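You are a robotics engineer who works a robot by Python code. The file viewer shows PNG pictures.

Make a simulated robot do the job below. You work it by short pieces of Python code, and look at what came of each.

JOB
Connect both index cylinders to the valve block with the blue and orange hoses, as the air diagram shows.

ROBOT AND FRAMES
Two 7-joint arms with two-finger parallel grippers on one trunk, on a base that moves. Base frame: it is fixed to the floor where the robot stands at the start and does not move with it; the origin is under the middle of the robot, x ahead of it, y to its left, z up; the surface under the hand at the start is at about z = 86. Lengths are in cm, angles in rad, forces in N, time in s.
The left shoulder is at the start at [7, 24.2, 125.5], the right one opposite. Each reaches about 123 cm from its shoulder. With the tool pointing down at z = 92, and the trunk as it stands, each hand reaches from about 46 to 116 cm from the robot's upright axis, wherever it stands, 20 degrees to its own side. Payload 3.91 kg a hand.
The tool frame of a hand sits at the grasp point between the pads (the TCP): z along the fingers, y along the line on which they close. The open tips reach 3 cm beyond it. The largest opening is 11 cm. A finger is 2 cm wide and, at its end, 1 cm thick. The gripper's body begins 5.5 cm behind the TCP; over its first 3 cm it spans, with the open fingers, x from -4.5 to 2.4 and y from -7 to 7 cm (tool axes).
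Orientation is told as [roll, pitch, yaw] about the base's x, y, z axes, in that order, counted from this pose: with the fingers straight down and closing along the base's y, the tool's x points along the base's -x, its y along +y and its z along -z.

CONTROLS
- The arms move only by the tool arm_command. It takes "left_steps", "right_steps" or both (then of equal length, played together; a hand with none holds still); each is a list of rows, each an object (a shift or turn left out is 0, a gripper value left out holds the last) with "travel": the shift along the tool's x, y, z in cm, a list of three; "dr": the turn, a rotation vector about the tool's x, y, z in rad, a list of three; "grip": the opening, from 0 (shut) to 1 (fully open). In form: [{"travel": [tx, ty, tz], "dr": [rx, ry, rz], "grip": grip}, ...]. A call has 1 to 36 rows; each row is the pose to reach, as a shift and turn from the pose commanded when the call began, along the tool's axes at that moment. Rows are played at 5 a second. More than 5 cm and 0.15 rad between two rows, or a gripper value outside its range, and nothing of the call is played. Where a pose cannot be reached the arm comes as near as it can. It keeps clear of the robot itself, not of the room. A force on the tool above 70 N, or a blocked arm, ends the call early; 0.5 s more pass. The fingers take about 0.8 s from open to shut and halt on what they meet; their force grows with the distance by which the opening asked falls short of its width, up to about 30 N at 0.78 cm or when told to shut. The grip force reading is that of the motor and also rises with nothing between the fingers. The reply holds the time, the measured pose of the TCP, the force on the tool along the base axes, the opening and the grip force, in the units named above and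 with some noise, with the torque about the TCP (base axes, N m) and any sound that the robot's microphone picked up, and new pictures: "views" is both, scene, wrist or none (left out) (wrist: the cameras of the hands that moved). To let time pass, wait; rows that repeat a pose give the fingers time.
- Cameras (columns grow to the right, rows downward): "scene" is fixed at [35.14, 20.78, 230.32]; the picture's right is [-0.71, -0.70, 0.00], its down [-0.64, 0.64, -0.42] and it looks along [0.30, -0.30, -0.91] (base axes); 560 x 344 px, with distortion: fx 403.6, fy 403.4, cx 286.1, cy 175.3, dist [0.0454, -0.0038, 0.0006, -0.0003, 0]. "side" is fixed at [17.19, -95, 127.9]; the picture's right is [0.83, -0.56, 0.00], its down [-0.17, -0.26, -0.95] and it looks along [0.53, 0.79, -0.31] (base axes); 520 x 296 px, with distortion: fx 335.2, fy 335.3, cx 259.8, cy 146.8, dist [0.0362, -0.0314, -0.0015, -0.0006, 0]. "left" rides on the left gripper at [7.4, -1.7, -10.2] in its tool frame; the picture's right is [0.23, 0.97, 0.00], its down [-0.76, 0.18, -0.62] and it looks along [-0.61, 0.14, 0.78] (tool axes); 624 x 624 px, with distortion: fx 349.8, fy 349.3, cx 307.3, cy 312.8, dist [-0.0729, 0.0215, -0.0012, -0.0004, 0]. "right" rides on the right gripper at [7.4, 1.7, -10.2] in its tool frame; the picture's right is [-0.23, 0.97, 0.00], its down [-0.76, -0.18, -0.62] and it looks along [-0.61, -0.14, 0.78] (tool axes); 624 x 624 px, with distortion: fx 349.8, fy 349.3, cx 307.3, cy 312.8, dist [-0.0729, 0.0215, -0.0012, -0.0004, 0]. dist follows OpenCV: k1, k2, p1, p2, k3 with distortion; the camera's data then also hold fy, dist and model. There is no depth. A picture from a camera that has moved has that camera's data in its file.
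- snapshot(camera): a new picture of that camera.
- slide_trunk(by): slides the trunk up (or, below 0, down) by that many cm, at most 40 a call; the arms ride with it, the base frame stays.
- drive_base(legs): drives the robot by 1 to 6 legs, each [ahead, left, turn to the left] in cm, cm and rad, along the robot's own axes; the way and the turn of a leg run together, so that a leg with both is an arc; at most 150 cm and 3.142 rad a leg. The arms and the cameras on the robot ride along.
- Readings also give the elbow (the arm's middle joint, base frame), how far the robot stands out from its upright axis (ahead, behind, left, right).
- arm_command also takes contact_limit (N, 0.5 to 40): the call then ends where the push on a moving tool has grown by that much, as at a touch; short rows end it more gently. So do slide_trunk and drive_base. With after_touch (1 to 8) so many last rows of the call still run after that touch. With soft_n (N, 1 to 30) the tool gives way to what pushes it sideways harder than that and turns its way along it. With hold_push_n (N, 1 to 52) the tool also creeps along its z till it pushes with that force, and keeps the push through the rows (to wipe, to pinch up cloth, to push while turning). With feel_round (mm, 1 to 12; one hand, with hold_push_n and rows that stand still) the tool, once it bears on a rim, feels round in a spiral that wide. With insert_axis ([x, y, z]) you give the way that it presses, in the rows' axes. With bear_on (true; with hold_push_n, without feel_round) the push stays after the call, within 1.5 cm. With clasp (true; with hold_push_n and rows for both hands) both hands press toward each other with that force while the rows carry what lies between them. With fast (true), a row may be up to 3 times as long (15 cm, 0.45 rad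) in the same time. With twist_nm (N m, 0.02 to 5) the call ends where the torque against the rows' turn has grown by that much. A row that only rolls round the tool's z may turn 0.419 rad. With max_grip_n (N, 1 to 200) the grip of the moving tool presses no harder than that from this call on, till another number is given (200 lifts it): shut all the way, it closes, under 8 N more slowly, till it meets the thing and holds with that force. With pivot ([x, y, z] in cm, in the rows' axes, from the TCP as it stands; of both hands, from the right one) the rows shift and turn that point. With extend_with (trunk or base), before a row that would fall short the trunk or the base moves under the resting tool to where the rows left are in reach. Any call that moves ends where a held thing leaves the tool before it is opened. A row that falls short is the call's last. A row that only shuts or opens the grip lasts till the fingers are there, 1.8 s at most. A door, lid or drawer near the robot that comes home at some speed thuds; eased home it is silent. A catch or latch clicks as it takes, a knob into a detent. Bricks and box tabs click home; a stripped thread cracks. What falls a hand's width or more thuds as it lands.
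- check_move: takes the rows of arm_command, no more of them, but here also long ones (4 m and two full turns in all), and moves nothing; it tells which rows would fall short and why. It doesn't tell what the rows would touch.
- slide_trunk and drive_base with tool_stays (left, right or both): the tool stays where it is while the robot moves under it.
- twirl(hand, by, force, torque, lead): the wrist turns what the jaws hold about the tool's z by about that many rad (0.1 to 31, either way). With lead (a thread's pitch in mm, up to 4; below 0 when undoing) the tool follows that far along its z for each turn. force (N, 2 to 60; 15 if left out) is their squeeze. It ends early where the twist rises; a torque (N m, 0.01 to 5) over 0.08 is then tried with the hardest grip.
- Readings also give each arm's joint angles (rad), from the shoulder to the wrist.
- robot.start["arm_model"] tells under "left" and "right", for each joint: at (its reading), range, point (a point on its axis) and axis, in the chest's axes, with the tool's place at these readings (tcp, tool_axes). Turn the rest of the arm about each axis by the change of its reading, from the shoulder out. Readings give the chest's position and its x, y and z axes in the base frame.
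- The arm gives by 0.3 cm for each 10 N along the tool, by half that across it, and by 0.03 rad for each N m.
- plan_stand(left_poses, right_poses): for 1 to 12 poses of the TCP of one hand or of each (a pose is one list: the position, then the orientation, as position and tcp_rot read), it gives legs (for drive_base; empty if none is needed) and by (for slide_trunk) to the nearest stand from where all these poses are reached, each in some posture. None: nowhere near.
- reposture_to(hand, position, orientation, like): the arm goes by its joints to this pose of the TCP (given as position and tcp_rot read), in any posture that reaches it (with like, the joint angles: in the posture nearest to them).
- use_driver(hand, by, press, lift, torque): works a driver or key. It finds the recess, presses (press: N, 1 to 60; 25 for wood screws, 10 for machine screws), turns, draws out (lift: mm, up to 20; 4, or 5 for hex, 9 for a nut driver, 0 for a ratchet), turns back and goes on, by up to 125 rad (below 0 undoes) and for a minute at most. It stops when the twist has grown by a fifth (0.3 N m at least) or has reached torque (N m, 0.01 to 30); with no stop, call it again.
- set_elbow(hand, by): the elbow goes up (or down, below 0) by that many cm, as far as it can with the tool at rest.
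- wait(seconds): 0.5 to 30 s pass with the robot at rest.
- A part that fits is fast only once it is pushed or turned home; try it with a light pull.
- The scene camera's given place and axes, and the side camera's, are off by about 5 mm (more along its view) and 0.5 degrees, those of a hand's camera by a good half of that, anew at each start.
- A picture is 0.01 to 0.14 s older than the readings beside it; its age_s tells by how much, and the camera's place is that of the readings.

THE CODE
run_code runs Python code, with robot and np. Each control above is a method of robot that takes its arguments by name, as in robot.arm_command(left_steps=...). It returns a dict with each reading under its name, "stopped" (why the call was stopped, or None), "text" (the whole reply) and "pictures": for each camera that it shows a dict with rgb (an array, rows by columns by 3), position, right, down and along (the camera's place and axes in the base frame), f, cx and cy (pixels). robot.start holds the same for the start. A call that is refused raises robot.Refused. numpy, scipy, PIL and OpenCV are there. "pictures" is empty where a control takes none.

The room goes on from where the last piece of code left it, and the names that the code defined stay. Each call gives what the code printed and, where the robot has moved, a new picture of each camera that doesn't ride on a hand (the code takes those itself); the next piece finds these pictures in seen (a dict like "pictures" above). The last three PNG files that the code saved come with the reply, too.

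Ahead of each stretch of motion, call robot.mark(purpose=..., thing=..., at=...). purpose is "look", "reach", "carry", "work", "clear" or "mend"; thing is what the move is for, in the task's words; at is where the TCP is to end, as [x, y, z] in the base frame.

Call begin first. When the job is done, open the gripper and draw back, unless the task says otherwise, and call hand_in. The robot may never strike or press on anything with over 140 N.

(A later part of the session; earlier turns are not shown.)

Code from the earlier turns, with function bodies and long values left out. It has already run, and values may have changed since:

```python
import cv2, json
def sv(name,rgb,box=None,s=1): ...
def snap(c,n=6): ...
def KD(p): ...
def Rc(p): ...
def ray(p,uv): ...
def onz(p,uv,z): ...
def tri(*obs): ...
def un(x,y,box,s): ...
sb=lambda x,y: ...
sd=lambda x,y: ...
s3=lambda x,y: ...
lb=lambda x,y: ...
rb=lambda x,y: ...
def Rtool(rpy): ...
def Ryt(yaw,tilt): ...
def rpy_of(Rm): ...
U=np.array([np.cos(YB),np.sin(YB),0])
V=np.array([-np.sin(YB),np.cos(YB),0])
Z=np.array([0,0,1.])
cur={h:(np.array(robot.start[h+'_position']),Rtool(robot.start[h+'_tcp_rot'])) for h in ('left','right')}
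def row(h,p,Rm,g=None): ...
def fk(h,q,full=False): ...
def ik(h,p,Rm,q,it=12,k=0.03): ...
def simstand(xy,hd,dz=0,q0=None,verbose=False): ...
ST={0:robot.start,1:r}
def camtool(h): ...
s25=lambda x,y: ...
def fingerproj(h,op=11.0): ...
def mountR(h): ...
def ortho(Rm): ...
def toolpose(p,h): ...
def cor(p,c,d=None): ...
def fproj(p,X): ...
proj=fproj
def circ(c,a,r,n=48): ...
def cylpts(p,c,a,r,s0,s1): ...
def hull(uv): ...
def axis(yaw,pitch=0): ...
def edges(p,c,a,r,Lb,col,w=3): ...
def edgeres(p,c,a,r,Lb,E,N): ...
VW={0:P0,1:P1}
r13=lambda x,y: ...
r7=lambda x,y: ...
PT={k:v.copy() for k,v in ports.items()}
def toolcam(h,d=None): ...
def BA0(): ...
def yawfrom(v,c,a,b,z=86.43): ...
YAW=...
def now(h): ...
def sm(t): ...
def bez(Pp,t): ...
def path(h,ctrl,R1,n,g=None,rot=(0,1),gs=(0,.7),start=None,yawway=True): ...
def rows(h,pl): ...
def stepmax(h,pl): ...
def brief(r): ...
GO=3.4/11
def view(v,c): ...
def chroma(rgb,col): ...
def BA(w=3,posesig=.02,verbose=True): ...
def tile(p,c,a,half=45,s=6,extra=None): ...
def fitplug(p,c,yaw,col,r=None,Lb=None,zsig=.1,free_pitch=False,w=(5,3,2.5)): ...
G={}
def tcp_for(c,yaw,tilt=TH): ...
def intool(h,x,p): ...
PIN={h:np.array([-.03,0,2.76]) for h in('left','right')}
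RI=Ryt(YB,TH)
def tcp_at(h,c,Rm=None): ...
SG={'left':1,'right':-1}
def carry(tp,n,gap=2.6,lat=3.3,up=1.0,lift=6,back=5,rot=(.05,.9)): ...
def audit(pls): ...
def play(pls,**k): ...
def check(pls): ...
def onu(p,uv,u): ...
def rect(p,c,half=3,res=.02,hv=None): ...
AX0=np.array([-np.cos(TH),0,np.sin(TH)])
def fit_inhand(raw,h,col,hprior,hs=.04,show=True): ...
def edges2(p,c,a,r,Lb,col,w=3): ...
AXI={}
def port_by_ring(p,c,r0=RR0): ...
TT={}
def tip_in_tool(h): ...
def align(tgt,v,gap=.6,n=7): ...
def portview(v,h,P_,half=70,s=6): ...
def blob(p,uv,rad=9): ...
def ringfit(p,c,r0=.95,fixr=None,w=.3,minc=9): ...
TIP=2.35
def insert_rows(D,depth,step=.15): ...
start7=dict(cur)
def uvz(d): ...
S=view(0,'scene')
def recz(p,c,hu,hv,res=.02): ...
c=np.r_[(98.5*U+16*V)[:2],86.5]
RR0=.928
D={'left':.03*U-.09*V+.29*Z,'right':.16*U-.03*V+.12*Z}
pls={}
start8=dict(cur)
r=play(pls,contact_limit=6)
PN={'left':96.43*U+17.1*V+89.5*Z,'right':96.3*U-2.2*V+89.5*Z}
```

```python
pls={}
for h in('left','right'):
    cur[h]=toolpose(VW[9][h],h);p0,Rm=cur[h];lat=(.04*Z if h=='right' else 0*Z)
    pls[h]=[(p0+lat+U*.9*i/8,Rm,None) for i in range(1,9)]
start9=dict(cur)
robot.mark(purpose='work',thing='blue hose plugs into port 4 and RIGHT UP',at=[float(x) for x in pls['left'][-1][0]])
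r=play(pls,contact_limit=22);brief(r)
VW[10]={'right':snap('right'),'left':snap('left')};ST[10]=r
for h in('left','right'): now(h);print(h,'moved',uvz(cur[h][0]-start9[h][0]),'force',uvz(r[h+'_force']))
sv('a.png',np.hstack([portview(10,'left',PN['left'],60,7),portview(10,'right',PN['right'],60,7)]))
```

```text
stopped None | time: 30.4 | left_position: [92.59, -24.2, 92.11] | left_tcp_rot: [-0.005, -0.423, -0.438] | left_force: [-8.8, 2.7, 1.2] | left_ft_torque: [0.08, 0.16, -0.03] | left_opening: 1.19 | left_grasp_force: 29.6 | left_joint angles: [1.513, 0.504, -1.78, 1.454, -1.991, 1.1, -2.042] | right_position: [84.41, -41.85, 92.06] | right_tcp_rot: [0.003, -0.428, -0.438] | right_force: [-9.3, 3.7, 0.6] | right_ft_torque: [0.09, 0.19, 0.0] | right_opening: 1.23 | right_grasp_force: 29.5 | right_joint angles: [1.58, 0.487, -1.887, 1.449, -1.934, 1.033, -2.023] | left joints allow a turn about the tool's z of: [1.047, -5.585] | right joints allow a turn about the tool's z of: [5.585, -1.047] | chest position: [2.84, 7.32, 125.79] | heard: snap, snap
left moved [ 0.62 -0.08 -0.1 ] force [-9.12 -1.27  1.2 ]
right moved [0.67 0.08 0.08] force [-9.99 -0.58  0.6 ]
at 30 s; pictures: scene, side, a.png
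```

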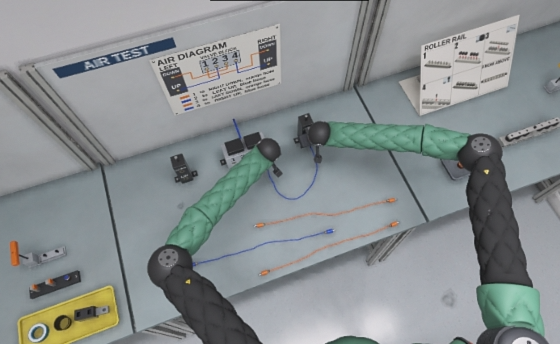

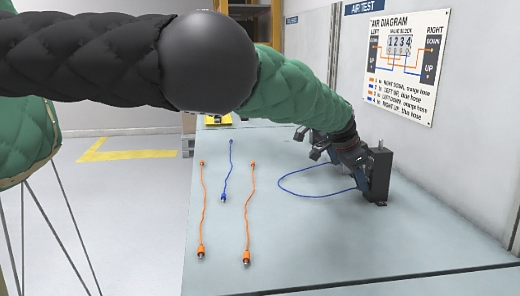

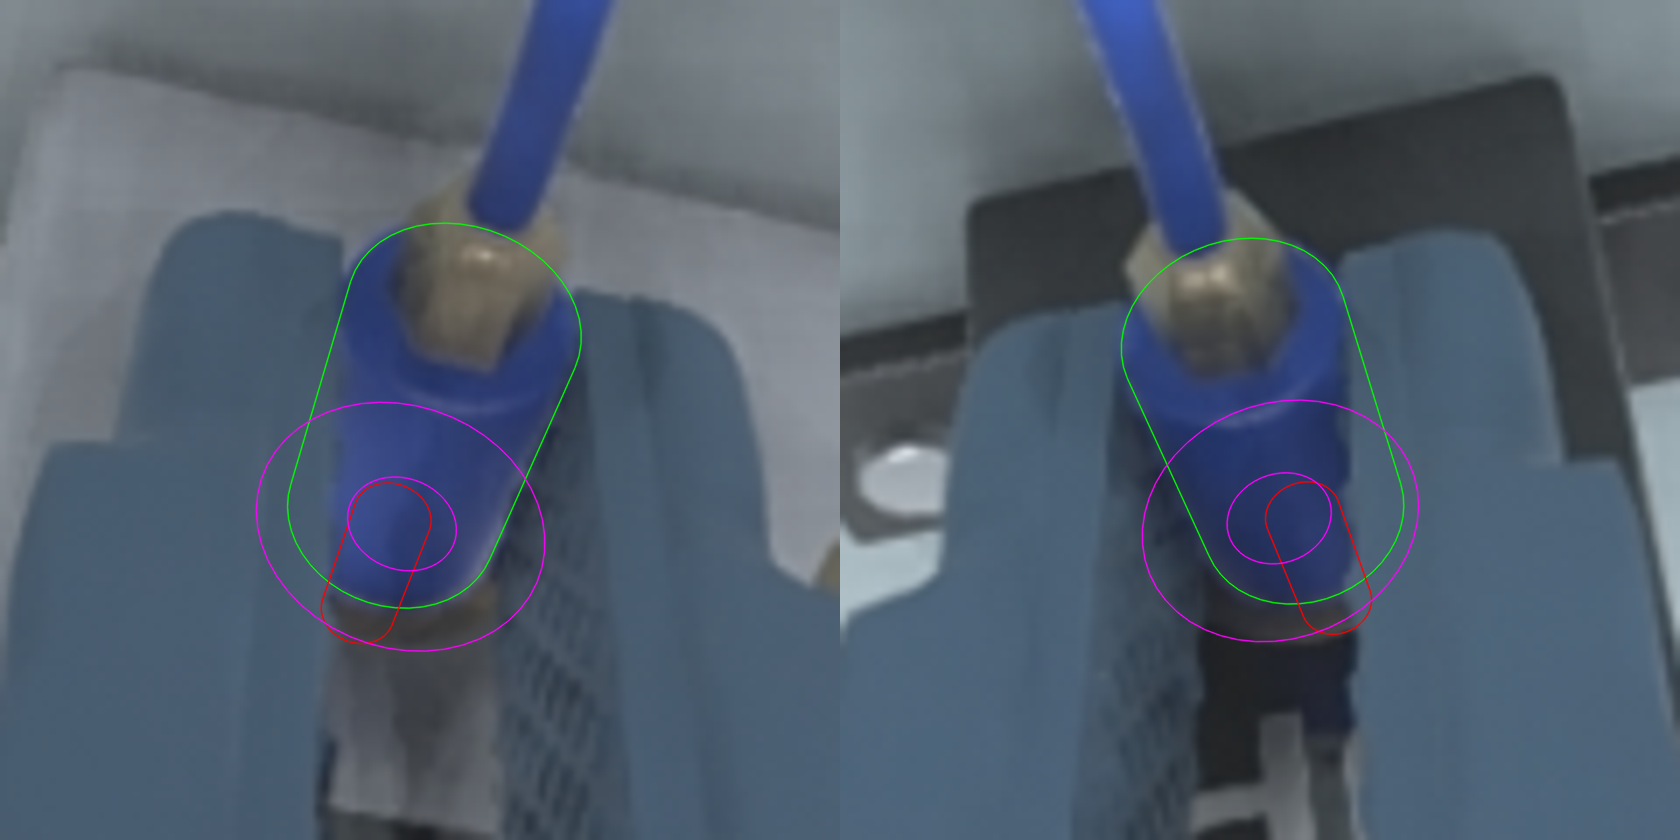

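```python
def tug(hs,d=.42):
    pls={}
    for h in hs:
        p0,Rm=cur[h];pls[h]=[(p0-U*d*s,Rm,None) for s in(.55,1,1,1)]
    r=play(pls);return r
robot.mark(purpose='work',thing='blue hose, light pull to test',at=[float(x) for x in cur['left'][0]-.42*U])
s10=dict(cur)
r=tug(('left','right'));brief(r)
VW[11]={'right':snap('right'),'left':snap('left')};ST[11]=r
for h in('left','right'): now(h);print(h,'moved',uvz(cur[h][0]-s10[h][0]),'force',uvz(r[h+'_mean force']))
sv('a.png',np.hstack([portview(11,'left',PN['left'],60,7),portview(11,'right',PN['right'],60,7)]))
for v in(10,11):
    p=view(v,'left');t,Rm=toolpose(VW[v]['left'],'left');face=t+Rm@(PIN['left']+AX0*1.07);print('seated left face',uvz(face),'tcp',uvz(t))
    for i in(1,2,3):
        f=ringfit(p,face+3.77*i*V,r0=.93)
        if f: print(i,uvz(f[0]-face),f[1:])
    t,Rm=toolpose(VW[v]['right'],'right');face=t+Rm@(PIN['right']+AX0*1.07);print('seated right face',uvz(face),'tcp',uvz(t))
```

```text
stopped None | time: 31.3 | left_position: [92.56, -24.19, 92.08] | left_tcp_rot: [0.001, -0.438, -0.442] | left_force: [0.5, -3.1, -1.1] | left_mean force: [-0.1, -2.23, 0.07] | left_ft_torque: [-0.04, 0.0, -0.09] | left_opening: 1.19 | left_grasp_force: 29.9 | left_joint angles: [1.515, 0.51, -1.782, 1.468, -2.009, 1.098, -2.028] | right_position: [84.39, -41.85, 92.04] | right_tcp_rot: [0.003, -0.435, -0.436] | right_force: [-1.4, 0.9, 2.6] | right_mean force: [-2.46, 1.77, 2.62] | right_ft_torque: [0.02, 0.01, 0.03] | right_opening: 1.23 | right_grasp_force: 30.1 | right_joint angles: [1.581, 0.492, -1.887, 1.461, -1.946, 1.031, -2.011] | left joints allow a turn about the tool's z of: [1.047, -5.585] | right joints allow a turn about the tool's z of: [5.585, -1.047] | chest position: [3.09, 7.26, 125.84]
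left moved [-0.15  0.03 -0.02] force [ 0.85 -2.06  0.07]
right moved [-0.07 -0.11  0.02] force [-2.98  0.56  2.62]
seated left face [96.52 17.01 89.42] tcp [94.27 17.05 91.97]
1 [-0.    3.76  0.01] (np.float64(0.9260410021818888), 54, np.float64(0.002770520945129511))
2 [-0.    7.53  0.01] (np.float64(0.9240153800912498), 66, np.float64(0.0032368961488621175))
3 [ 0.   11.3   0.01] (np.float64(0.9228420710924842), 72, np.float64(0.0032732760309911145))
seated right face [96.35 -2.04 89.5 ] tcp [94.28 -2.07 91.95]
seated left face [96.39 17.04 89.43] tcp [94.11 17.08 91.95]
1 [-0.    3.77  0.01] (np.float64(0.9290171404499323), 54, np.float64(0.002558856570782997))
2 [-0.    7.54  0.01] (np.float64(0.9269463251597022), 63, np.float64(0.0033793858088421655))
3 [-0.   11.32  0.01] (np.float64(0.9263462546578523), 72, np.float64(0.003012309549225083))
seated right face [96.3  -2.14 89.53] tcp [94.21 -2.18 91.97]
at 31 s; pictures: scene, side, a.png
```

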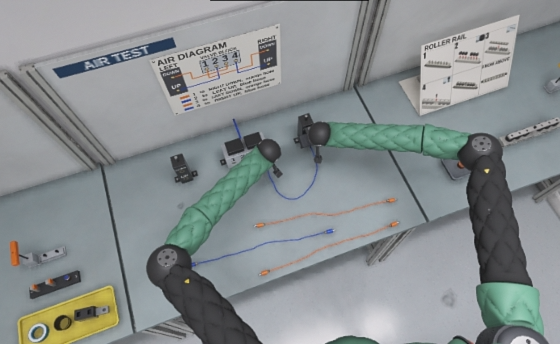

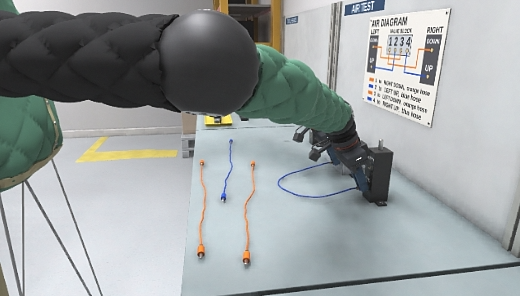

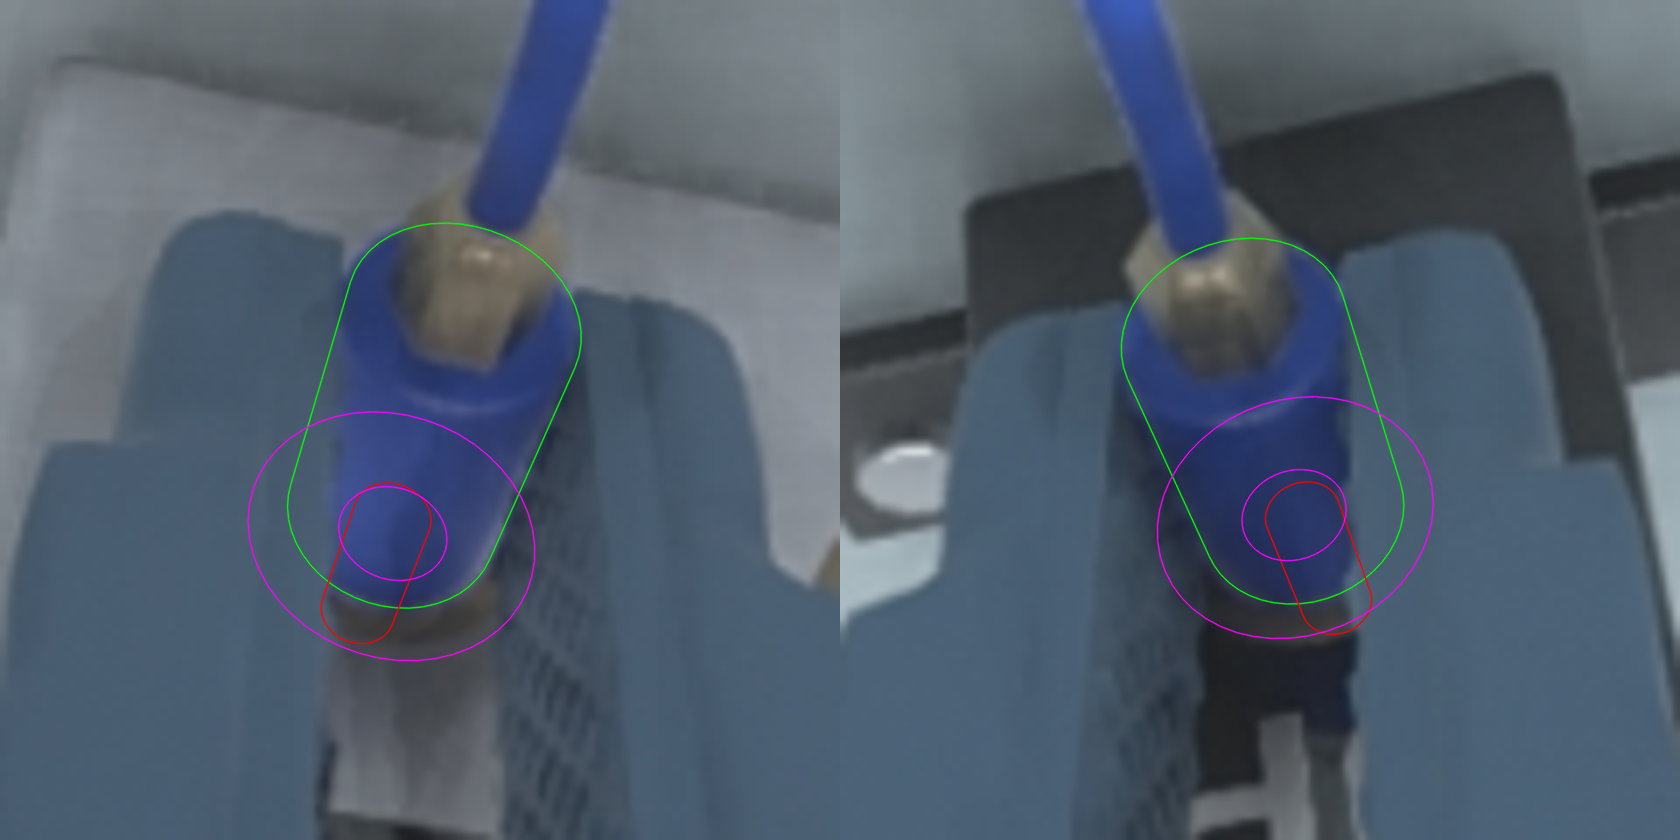

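```python
pls={h:[(cur[h][0]-U*d*s,cur[h][1],None) for s in(1,1,1)] for h,d in(('left',.24),('right',.36))}
s11=dict(cur)
r=play(pls);brief(r)
VW[12]={'right':snap('right'),'left':snap('left')};ST[12]=r
for h in('left','right'): now(h);print(h,'moved',uvz(cur[h][0]-s11[h][0]),'force',uvz(r[h+'_mean force']))
sv('a.png',np.hstack([portview(12,'left',PN['left'],60,7),portview(12,'right',PN['right'],60,7)]))
```

```text
stopped None | time: 32.0 | left_position: [92.5, -24.28, 92.01] | left_tcp_rot: [-0.002, -0.445, -0.443] | left_force: [8.1, -6.6, -0.2] | left_mean force: [6.81, -6.25, 0.93] | left_ft_torque: [-0.15, -0.2, -0.08] | left_opening: 1.19 | left_grasp_force: 30.0 | left_joint angles: [1.517, 0.515, -1.782, 1.482, -2.021, 1.094, -2.016] | right_position: [84.37, -41.85, 92.01] | right_tcp_rot: [0.009, -0.441, -0.436] | right_force: [10.1, -0.3, 0.7] | right_mean force: [8.7, -0.81, 0.27] | right_ft_torque: [0.0, -0.27, 0.1] | right_opening: 1.23 | right_grasp_force: 29.9 | right_joint angles: [1.585, 0.497, -1.887, 1.475, -1.958, 1.028, -1.998] | left joints allow a turn about the tool's z of: [1.047, -5.585] | right joints allow a turn about the tool's z of: [5.585, -1.047] | chest position: [3.41, 7.08, 125.77]
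left moved [ 0.16  0.11 -0.12] force [ 8.81 -2.79  0.93]
right moved [ 0.04  0.05 -0.13] force [8.23 2.94 0.27]
at 32 s; pictures: scene, side, a.png
```

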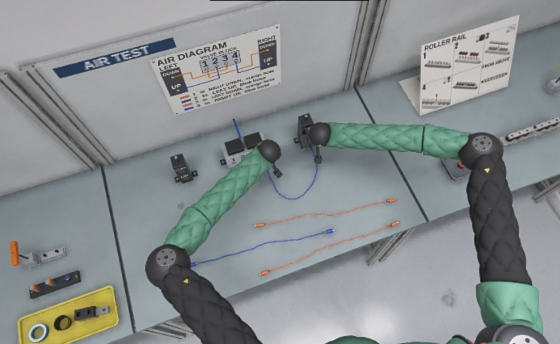

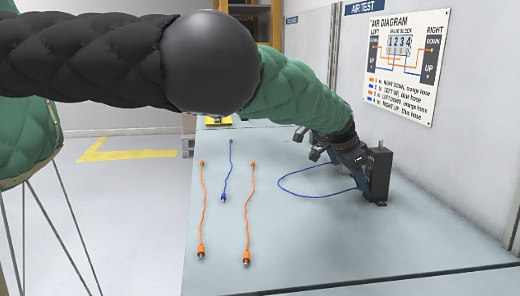

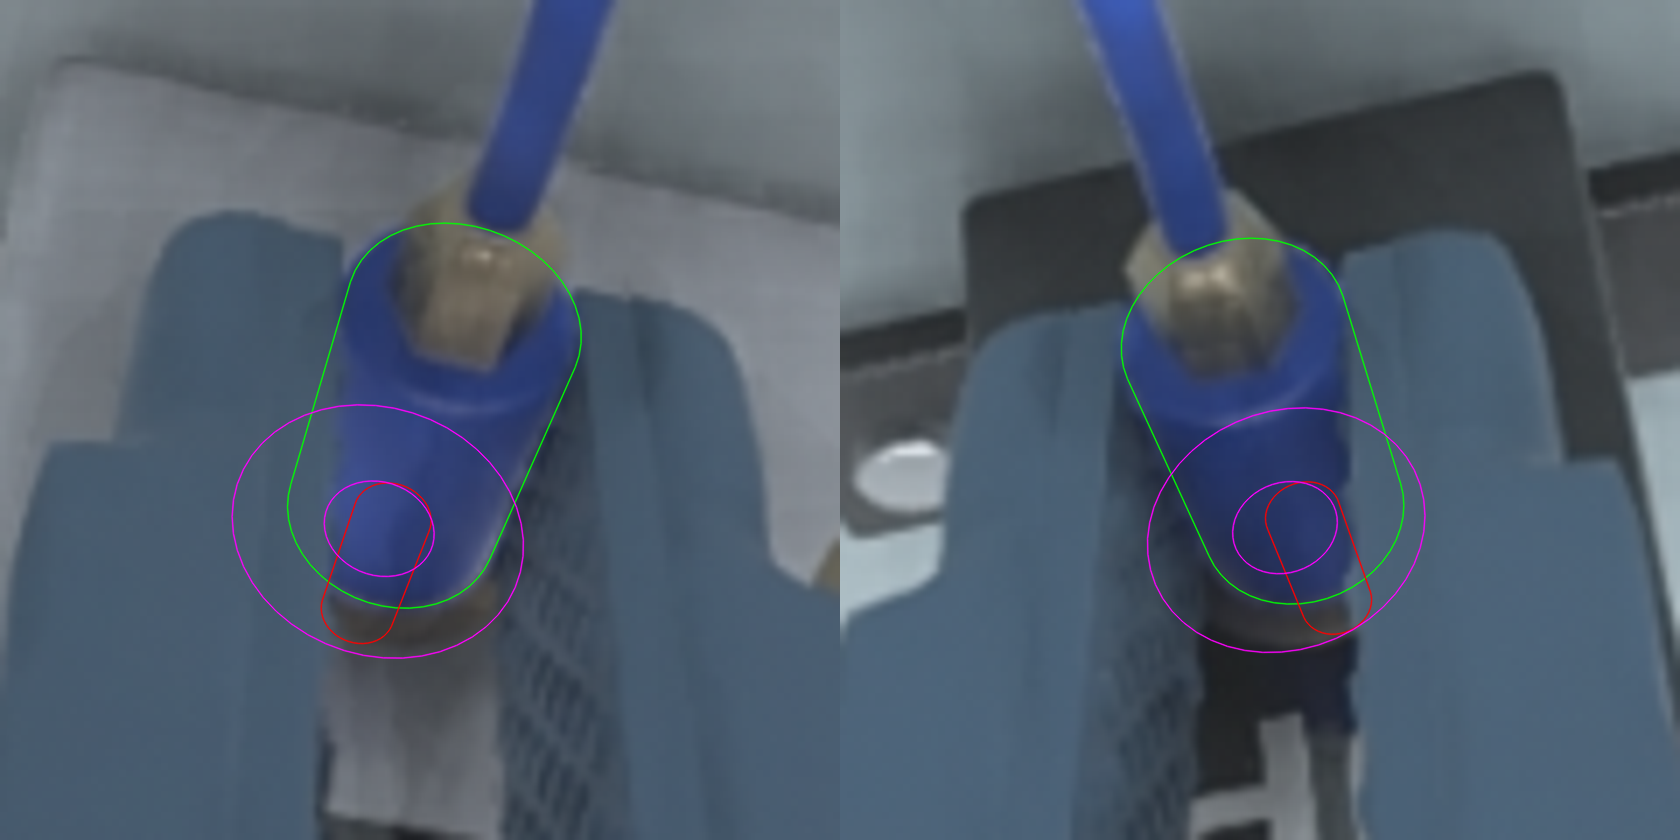

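```python
def sync(r):
    """present pose of both hands: mean of the reading and the camera's place"""
    for h in('left','right'):
        p,Rm=now(h);R2=Rtool(r[h+'_tcp_rot'])
        cur[h]=(.65*np.array(r[h+'_position'])+.35*p,ortho(Rm+R2))
def release(thing,op=2.5,up=4.5,back=2.0):
    pls={}
    for h in('left','right'):
        p0,Rm=cur[h];g=op/11
        pls[h]=[(p0+.2*U,Rm,g),(p0+.2*U,Rm,g),(p0+.1*U,Rm,g)]+[(p0+s*(up*Z-back*U),Rm,g) for s in(.12,.4,.75,1)]
    robot.mark(purpose='clear',thing=thing,at=[float(x) for x in pls['left'][-1][0]])
    r=play(pls);brief(r);return r
def reach(hs,thing,n=20,above=3.5,g0=2.5/11,do=True,extra=3):
    pls={}
    for h,e in(('left','L'),('right','R')):
        p1,R1=tcp_for(PT[hs+e],YAW[hs+e]);p0=cur[h][0]
        pls[h]=path(h,[p0-7*U+2*Z+SG[h]*extra*V,p1+10*Z,p1+above*Z],R1,n,g=(g0,GO),rot=(.08,.92))
    return pls
sync(r)
r=release('blue hose in port 4 and RIGHT UP');sync(r)
VW[13]={'right':snap('right',3),'left':snap('left',3)}
sv('a.png',np.hstack([VW[13]['left']['rgb'][:400],VW[13]['right']['rgb'][:400]]),s=1.5)
pls=reach('B2','second blue hose');audit(pls);check(pls)
```

```text
stopped None | time: 33.9 | left_position: [90.31, -23.35, 96.53] | left_tcp_rot: [0.0, -0.436, -0.436] | left_force: [-0.3, 0.5, 0.7] | left_ft_torque: [-0.01, -0.03, 0.02] | left_opening: 2.51 | left_grasp_force: 0.0 | left_joint angles: [1.562, 0.546, -1.766, 1.559, -1.99, 1.159, -1.993] | right_position: [82.28, -40.92, 96.39] | right_tcp_rot: [-0.002, -0.439, -0.43] | right_force: [-0.1, 0.2, -0.6] | right_ft_torque: [0.05, -0.04, -0.02] | right_opening: 2.53 | right_grasp_force: 0.2 | right_joint angles: [1.632, 0.531, -1.873, 1.553, -1.939, 1.086, -1.983] | left joints allow a turn about the tool's z of: [1.047, -5.585] | right joints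 allow a turn about the tool's z of: [5.585, -1.047] | chest position: [3.09, 7.22, 125.82]
0 L [92.43 17.28 94.13] R [92.36 -2.47 94.05] sep 19.8 umax 93.0 93.1 gap 5.8 zmin 99.7
1 L [91.64 17.83 94.31] R [91.54 -2.68 94.24] sep 20.5 umax 92.3 92.4 gap 6.3 zmin 99.9
2 L [90.58 18.75 94.52] R [90.39 -2.88 94.45] sep 21.6 umax 91.7 91.7 gap 6.6 zmin 100.1
3 L [89.23 20.11 94.74] R [88.87 -2.98 94.68] sep 23.1 umax 90.8 90.7 gap 7.2 zmin 100.3
4 L [87.57 21.94 94.95] R [86.98 -2.94 94.9 ] sep 24.9 umax 89.7 89.4 gap 8.0 zmin 100.5
5 L [85.64 24.25 95.14] R [84.72 -2.75 95.1 ] sep 27.0 umax 88.3 87.8 gap 9.1 zmin 100.7
6 L [83.46 27.01 95.29] R [82.15 -2.38 95.25] sep 29.4 umax 86.8 86.0 gap 9.2 zmin 100.9
7 L [81.11 30.11 95.37] R [79.33 -1.86 95.34] sep 32.0 umax 85.0 83.8 gap 9.2 zmin 101.0
8 L [78.66 33.47 95.36] R [76.36 -1.21 95.36] sep 34.7 umax 83.2 81.5 gap 9.6 zmin 101.0
9 L [76.19 36.92 95.26] R [73.35 -0.45 95.27] sep 37.5 umax 81.3 79.0 gap 10.3 zmin 100.9
10 L [73.79 40.33 95.05] R [70.41  0.35 95.08] sep 40.1 umax 79.4 76.6 gap 11.2 zmin 100.7
11 L [71.57 43.55 94.73] R [67.67  1.15 94.78] sep 42.6 umax 77.6 74.2 gap 12.4 zmin 100.4
12 L [69.58 46.43 94.31] R [65.22  1.9  94.36] sep 44.7 umax 75.9 72.0 gap 13.7 zmin 100.0
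13 L [67.89 48.89 93.78] R [63.13  2.57 93.85] sep 46.6 umax 74.5 70.1 gap 15.1 zmin 99.5
14 L [66.54 50.86 93.18] R [61.46  3.13 93.25] sep 48.0 umax 73.3 68.5 gap 16.4 zmin 98.9
15 L [65.53 52.32 92.52] R [60.21  3.55 92.61] sep 49.1 umax 72.4 67.2 gap 17.6 zmin 98.3
16 L [64.83 53.3  91.85] R [59.35  3.84 91.94] sep 49.8 umax 71.8 66.5 gap 18.5 zmin 97.6
17 L [64.41 53.87 91.2 ] R [58.84  4.02 91.29] sep 50.2 umax 71.4 66.4 gap 18.7 zmin 97.0
18 L [64.23 54.12 90.63] R [58.62  4.1  90.72] sep 50.3 umax 71.2 66.3 gap 18.9 zmin 96.4
19 L [64.19 54.18 90.16] R [58.57  4.12 90.26] sep 50.4 umax 71.2 66.2 gap 18.9 zmin 95.9
(np.float64(4.119117763150566), np.float64(0.1086676132898964)) (np.float64(3.043333557957522), np.float64(0.12503189346104424))
every row is in reach
at 34 s; pictures: scene, side, a.png
```

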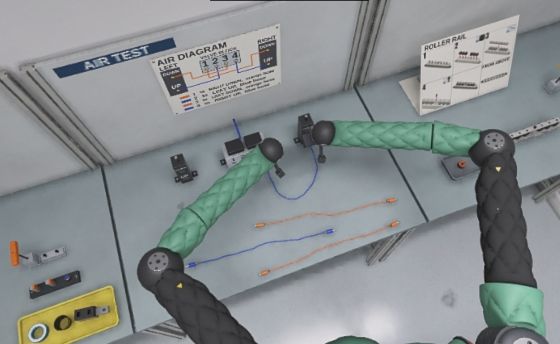

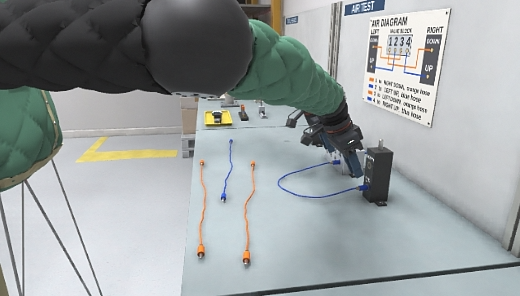

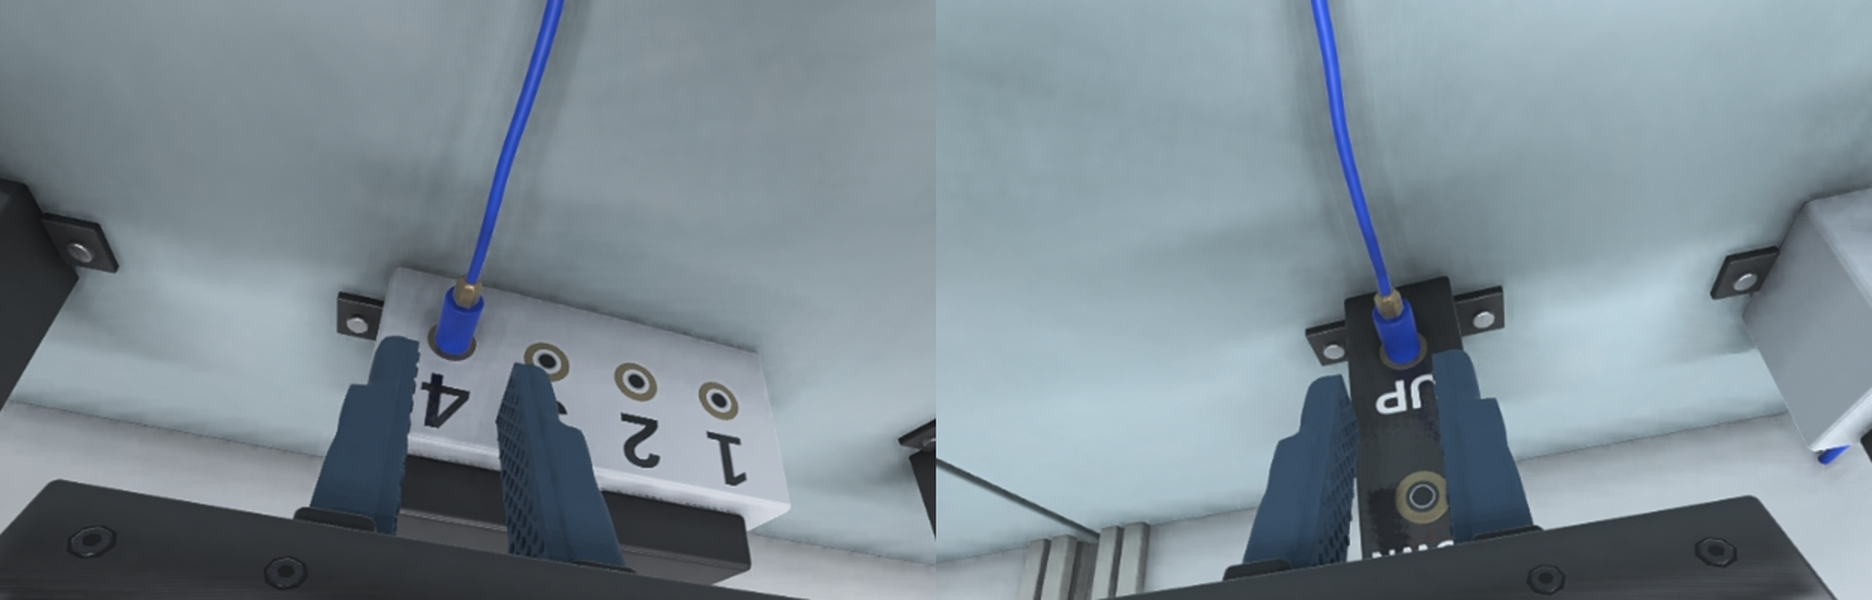

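```python
robot.mark(purpose='reach',thing='second blue hose, both ends',at=[float(x) for x in pls['left'][-1][0]])
r=play(pls);brief(r)
def lookplugs(hs,v):
    VW[v]={'right':snap('right'),'left':snap('left')};T_=[]
    for h,e in(('left','L'),('right','R')):
        n=hs+e;p=view(v,h)
        x,ne,rms=fitplug(p,np.r_[PT[n][:2],86.68],YAW[n],hs[0],zsig=.08,w=(7,4,3,2.5));G[h]=x
        print(h,x[:3],np.degrees(x[3]),'was',PT[n],np.degrees(YAW[n]),ne,'rms %.2f'%rms,'tcp z',toolpose(VW[v][h],h)[0][2],r[h+'_position'][2])
        T_.append(tile(p,x[:3],axis(x[3]),half=60,s=6))
    sv('a.png',np.hstack(T_))
lookplugs('B2',14)
```

```text
stopped None | time: 38.9 | left_position: [80.45, 20.99, 92.66] | left_tcp_rot: [-0.005, -0.438, 1.025] | left_force: [-0.1, 0.2, -0.1] | left_ft_torque: [-0.02, 0.01, 0.0] | left_opening: 3.39 | left_grasp_force: 0.0 | left_joint angles: [1.541, 1.176, -1.836, 2.061, -2.033, 1.634, -0.74] | right_position: [55.4, -19.84, 92.87] | right_tcp_rot: [-0.001, -0.438, -2.119] | right_force: [0.4, -0.8, 0.0] | right_ft_torque: [-0.03, 0.05, 0.0] | right_opening: 3.42 | right_grasp_force: 0.0 | right_joint angles: [1.567, 0.412, -1.861, 1.995, -1.646, 1.74, 0.138] | left joints allow a turn about the tool's z of: [2.269, -3.84] | right joints allow a turn about the tool's z of: [2.793, -2.967] | chest position: [3.02, 7.71, 125.19]
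left [81.18 22.02 86.69] 58.741563629312544 was [81.09 22.04 86.69] 58.927596998097904 54 rms 0.18 tcp z 92.63144090346357 92.66
right [ 54.54 -21.28  86.56] -121.45536892862134 was [ 54.68 -21.21  86.69] -121.28025137357967 51 rms 0.23 tcp z 92.77815223580382 92.87
at 39 s; pictures: scene, side, a.png
```

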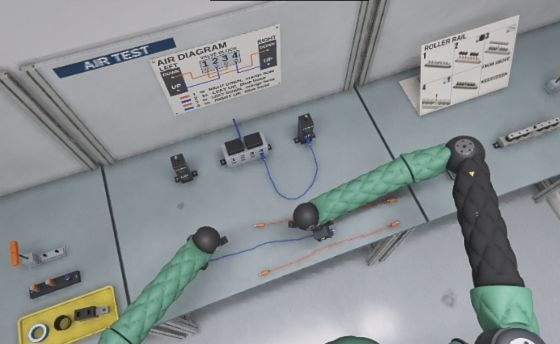

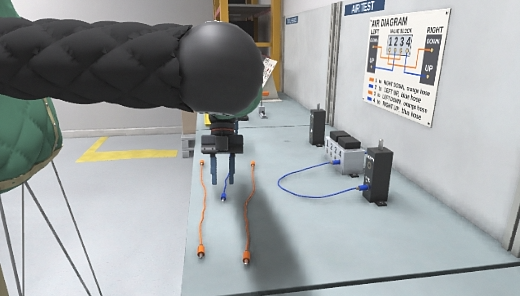

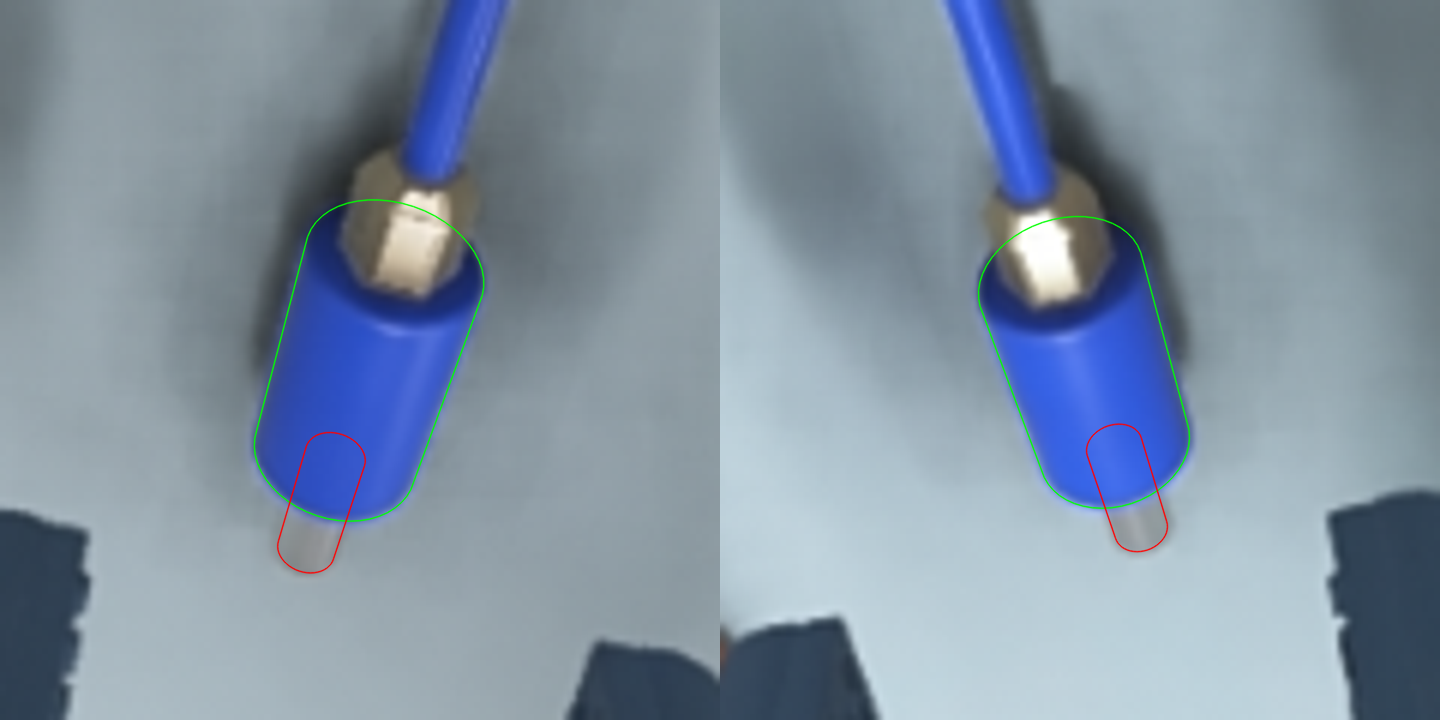

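```python
HP={}
def grasp(v,thing,col,v2):
    pls={}
    for h in('left','right'):
        cur[h]=toolpose(VW[v][h],h);x=G[h]
        p,Rm=tcp_for(x[:3],x[3]);dz_cam=p[2]-cur[h][0][2];dz_read=89.19-r[h+'_position'][2]
        p[2]=cur[h][0][2]+.5*(dz_cam+dz_read)
        pls[h]=path(h,[p+1.5*Z,p],Rm,6,g=(GO,2.4/11));pls[h]+=[(p,Rm,2.4/11),(p,Rm,0)]
    robot.mark(purpose='reach',thing=thing,at=[float(x) for x in pls['left'][-1][0]])
    rr=play(pls);brief(rr)
    VW[v2]={'right':snap('right'),'left':snap('left')};T_=[]
    for h in('left','right'):
        zz=.65*rr[h+'_position'][2]+.35*toolpose(VW[v2][h],h)[0][2]
        HP[h]=min(-2.42,-2.42-(zz-89.11)*.7)
        PIN[h]=np.array([0,0,2.72])
        try:
            PIN[h],AXI[h],im=fit_inhand(VW[v2][h],h,col,HP[h]);T_.append(im)
        except Exception as e: print(h,e);T_.append(tile(view(v2,h),cur[h][0]-3*Z,None,42,9))
    sv('a.png',np.hstack(T_));return rr
r=grasp(14,'second blue hose, both ends','B',15);print(HP)
sync(r)
```

```text
stopped None | time: 41.1 | left_position: [80.59, 20.94, 89.2] | left_tcp_rot: [0.001, -0.433, 1.029] | left_force: [-0.3, 0.0, -0.6] | left_mean force: [0.27, 0.1, 0.11] | left_ft_torque: [-0.01, 0.02, -0.01] | left_opening: 1.22 | left_grasp_force: 30.1 | left_joint angles: [1.494, 1.161, -1.848, 2.035, -2.061, 1.595, -0.723] | right_position: [55.23, -20.34, 89.08] | right_tcp_rot: [-0.002, -0.431, -2.121] | right_force: [0.0, 0.1, 0.1] | right_mean force: [0.06, -0.06, 0.03] | right_ft_torque: [-0.04, -0.02, -0.02] | right_opening: 1.23 | right_grasp_force: 30.3 | right_joint angles: [1.527, 0.414, -1.888, 1.977, -1.696, 1.709, 0.131] | left joints allow a turn about the tool's z of: [2.269, -3.84] | right joints allow a turn about the tool's z of: [2.967, -2.967] | chest position: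 [3.02, 7.71, 125.19]
left plug in tool [-0.28  0.01  2.83] h -2.44 pitch 0.0 26 rms 0.11
right plug in tool [0.05 0.01 2.66] h -2.44 pitch 0.4 30 rms 0.10
{'left': np.float64(-2.451727063468165), 'right': np.float64(-2.433895075274276)}
at 41 s; pictures: scene, side, a.png
```

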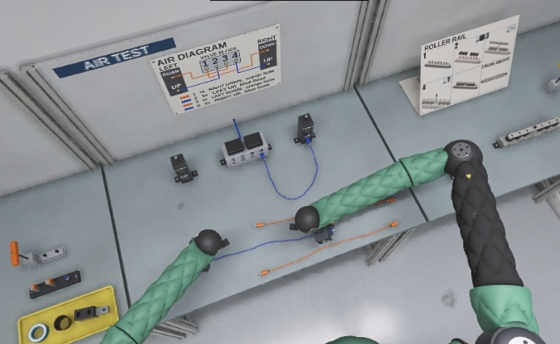

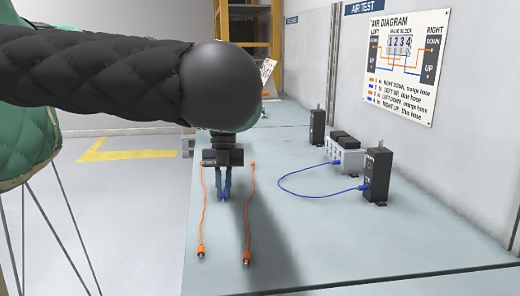

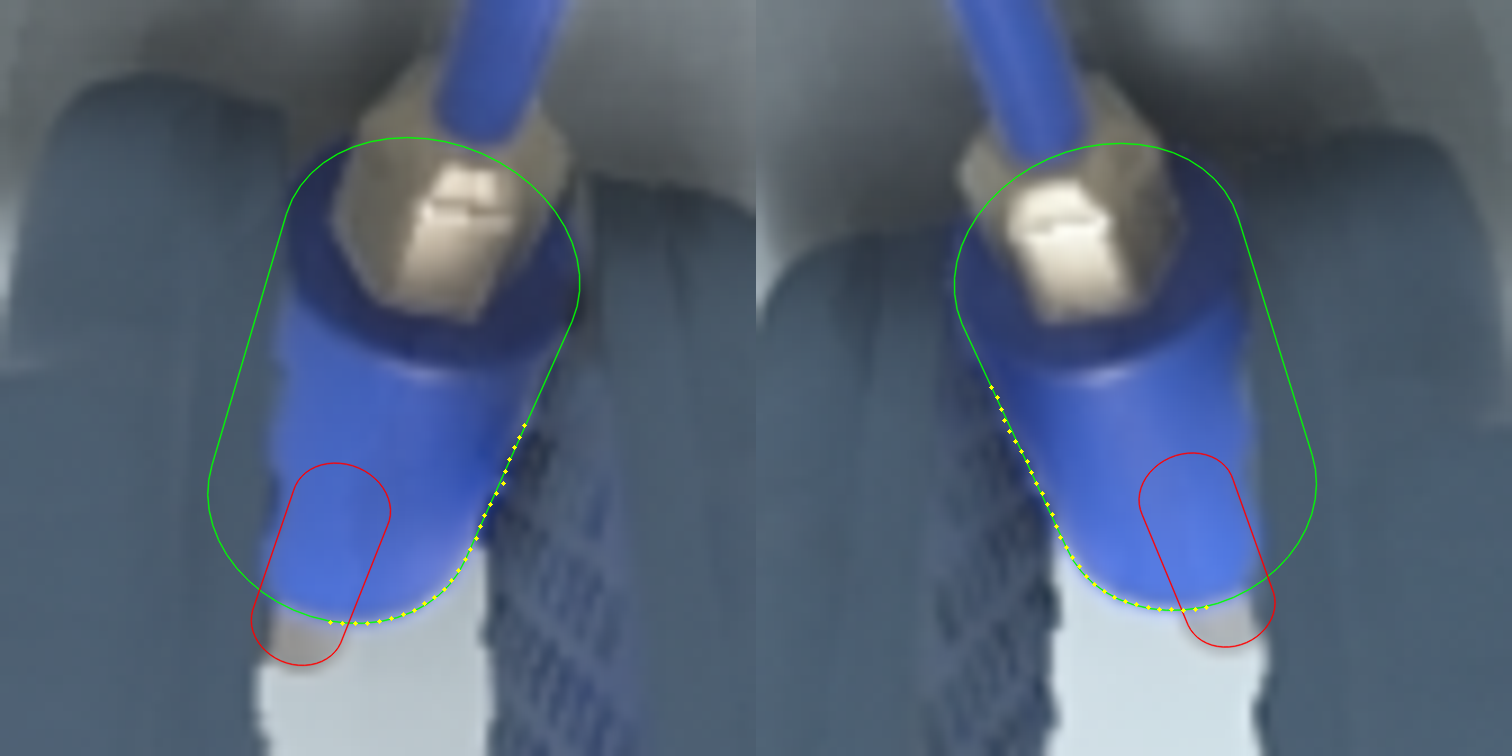

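```python
RR0=.927;PITCH=3.773
for i,n in enumerate('4321'): PT[n]=96.4*U+(17.06+PITCH*i)*V+89.48*Z
PT['RU']=96.32*U-2.17*V+89.5*Z;PT['LU']=96.35*U+47.63*V+89.48*Z
PT['RD']=PT['RU']+6.33*Z;PT['LD']=PT['LU']+6.33*Z
TIP=2.3
def carry2(tp,n,gap=1.0,lift=13,top=10,back=7,keep=.6,rot=(.2,.88)):
    out={};P1_={h:PT[tp[h]]-gap*U-RI@(PIN[h]+AX0*TIP) for h in tp}
    sep0=(cur['left'][0]-cur['right'][0])@V;sep1=(P1_['left']-P1_['right'])@V
    for h in('left','right'):
        p0=cur[h][0];p1=P1_[h]
        c1=p0+lift*Z;c2=p1-(back+2)*U+top*Z+SG[h]*keep*(sep0-sep1)/2*V;c3=p1-back*.7*U+.5*Z
        out[h]=path(h,[c1,c2,c3,p1],RI,n,rot=rot)
    return out
tp={'left':'LU','right':'2'}
pls=carry2(tp,24,lift=17,top=15);audit(pls);ok=check(pls)
```

```text
0 L [64.34 54.47 88.01] R [58.62  3.89 87.99] sep 50.9 umax 71.4 66.3 gap 19.2 zmin 93.7
1 L [64.51 54.49 89.58] R [58.84  4.01 89.56] sep 50.8 umax 71.5 66.6 gap 19.1 zmin 95.3
2 L [64.88 54.52 91.3 ] R [59.33  4.25 91.29] sep 50.6 umax 71.9 67.1 gap 18.9 zmin 97.0
3 L [65.49 54.56 93.07] R [60.13  4.67 93.05] sep 50.2 umax 72.5 67.9 gap 18.5 zmin 98.8
4 L [66.4  54.61 94.77] R [61.31  5.29 94.75] sep 49.6 umax 73.4 69.0 gap 18.0 zmin 100.5
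5 L [67.66 54.63 96.29] R [62.92  6.13 96.28] sep 48.7 umax 74.6 70.2 gap 17.2 zmin 102.0
6 L [69.21 54.61 97.57] R [64.89  7.17 97.55] sep 47.6 umax 76.1 71.9 gap 16.1 zmin 103.3
7 L [71.01 54.53 98.51] R [67.18  8.43 98.5 ] sep 46.3 umax 77.8 74.2 gap 14.6 zmin 104.2
8 L [73.   54.36 99.1 ] R [69.68  9.86 99.09] sep 44.6 umax 79.6 76.7 gap 13.0 zmin 104.8
9 L [75.11 54.09 99.3 ] R [72.33 11.42 99.29] sep 42.8 umax 81.4 79.1 gap 11.6 zmin 105.0
10 L [77.26 53.71 99.13] R [75.   13.07 99.12] sep 40.7 umax 83.2 81.5 gap 10.4 zmin 104.8
11 L [79.38 53.22 98.61] R [77.62 14.75 98.61] sep 38.5 umax 84.8 83.8 gap 9.5 zmin 104.3
12 L [81.41 52.62 97.81] R [80.09 16.4  97.81] sep 36.2 umax 86.3 85.8 gap 8.9 zmin 103.5
13 L [83.3  51.95 96.79] R [82.36 17.98 96.79] sep 34.0 umax 87.6 87.4 gap 8.8 zmin 102.5
14 L [85.01 51.24 95.64] R [84.39 19.44 95.64] sep 31.8 umax 88.7 88.8 gap 9.1 zmin 101.3
15 L [86.54 50.51 94.44] R [86.15 20.73 94.44] sep 29.8 umax 89.6 89.9 gap 9.7 zmin 100.1
16 L [87.87 49.81 93.27] R [87.66 21.84 93.27] sep 28.0 umax 90.3 90.7 gap 10.2 zmin 99.0
17 L [89.02 49.17 92.21] R [88.93 22.76 92.21] sep 26.4 umax 90.8 91.3 gap 9.6 zmin 97.9
18 L [90.01 48.62 91.3 ] R [89.99 23.47 91.3 ] sep 25.2 umax 91.2 91.7 gap 9.3 zmin 97.0
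19 L [90.85 48.18 90.58] R [90.87 23.99 90.58] sep 24.2 umax 91.6 92.0 gap 9.3 zmin 96.3
20 L [91.57 47.87 90.06] R [91.61 24.35 90.06] sep 23.5 umax 91.9 92.3 gap 9.4 zmin 95.7
21 L [92.17 47.72 89.73] R [92.22 24.52 89.73] sep 23.2 umax 92.5 92.9 gap 9.2 zmin 95.4
22 L [92.67 47.65 89.55] R [92.72 24.59 89.55] sep 23.1 umax 93.0 93.4 gap 9.0 zmin 95.2
23 L [93.05 47.63 89.48] R [93.1  24.61 89.48] sep 23.0 umax 93.4 93.8 gap 9.0 zmin 95.2
(np.float64(2.129877052620656), np.float64(0.11191984222036826)) (np.float64(3.0181690997320647), np.float64(0.12864872767035473))
every row is in reach
at 41 s; pictures: scene, side
```

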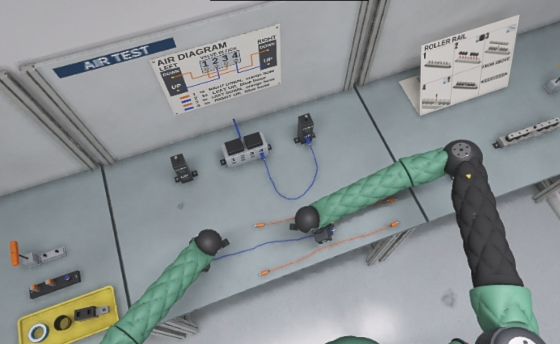

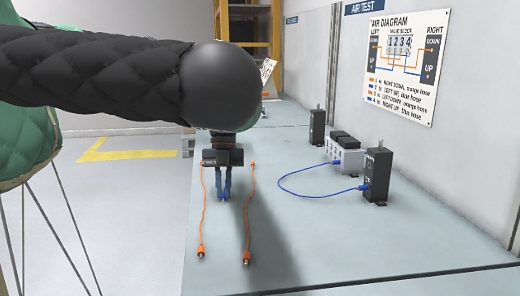

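```python
robot.mark(purpose='carry',thing='second blue hose to LEFT UP and port 2',at=[float(x) for x in pls['left'][-1][0]])
r=play(pls);brief(r)
def lookports(v,tp,col):
    VW[v]={'right':snap('right'),'left':snap('left')};T_=[]
    for h in('left','right'):
        PIN[h],AXI[h],im=fit_inhand(VW[v][h],h,col,HP[h]);TT[h]=PIN[h]+AX0*TIP
        t,Rm=toolpose(VW[v][h],h);print(h,'cam tcp - plan',uvz(t-pls[h][-1][0]),'reading - plan',uvz(np.array(r[h+'_position'])-pls[h][-1][0]))
    sv('a.png',np.hstack([portview(v,h,PT[tp[h]],60,7) for h in('left','right')]))
    sv('b.png',np.hstack([VW[v]['left']['rgb'][100:420],VW[v]['right']['rgb'][100:420]]),s=1.5)
lookports(16,tp,'B')
```

```text
stopped None | time: 46.4 | left_position: [103.18, 4.58, 91.89] | left_tcp_rot: [-0.004, -0.433, -0.432] | left_force: [-0.1, 0.5, -0.3] | left_ft_torque: [-0.05, 0.0, 0.02] | left_opening: 1.23 | left_grasp_force: 30.2 | left_joint angles: [1.546, 0.92, -1.805, 1.545, -1.895, 0.976, -2.372] | right_position: [93.73, -16.48, 92.03] | right_tcp_rot: [0.002, -0.435, -0.438] | right_force: [0.2, 0.1, 0.5] | right_ft_torque: [-0.01, -0.01, 0.02] | right_opening: 1.23 | right_grasp_force: 29.7 | right_joint angles: [1.583, 0.089, -1.881, 1.255, -1.909, 1.122, -1.833] | left joints allow a turn about the tool's z of: [0.524, -5.585] | right joints allow a turn about the tool's z of: [5.411, -1.047] | chest position: [3.25, 7.55, 124.62]
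left plug in tool [-0.24 -0.01  2.82] h -2.45 pitch -3.3 41 rms 0.19
left cam tcp - plan [ 0.16 -0.02 -0.09] reading - plan [-0.03  0.14 -0.03]
right plug in tool [0.11 0.02 2.63] h -2.43 pitch -1.1 40 rms 0.17
right cam tcp - plan [-0.15  0.15  0.01] reading - plan [-0.11  0.08  0.11]
at 46 s; pictures: scene, side, a.png, b.png
```

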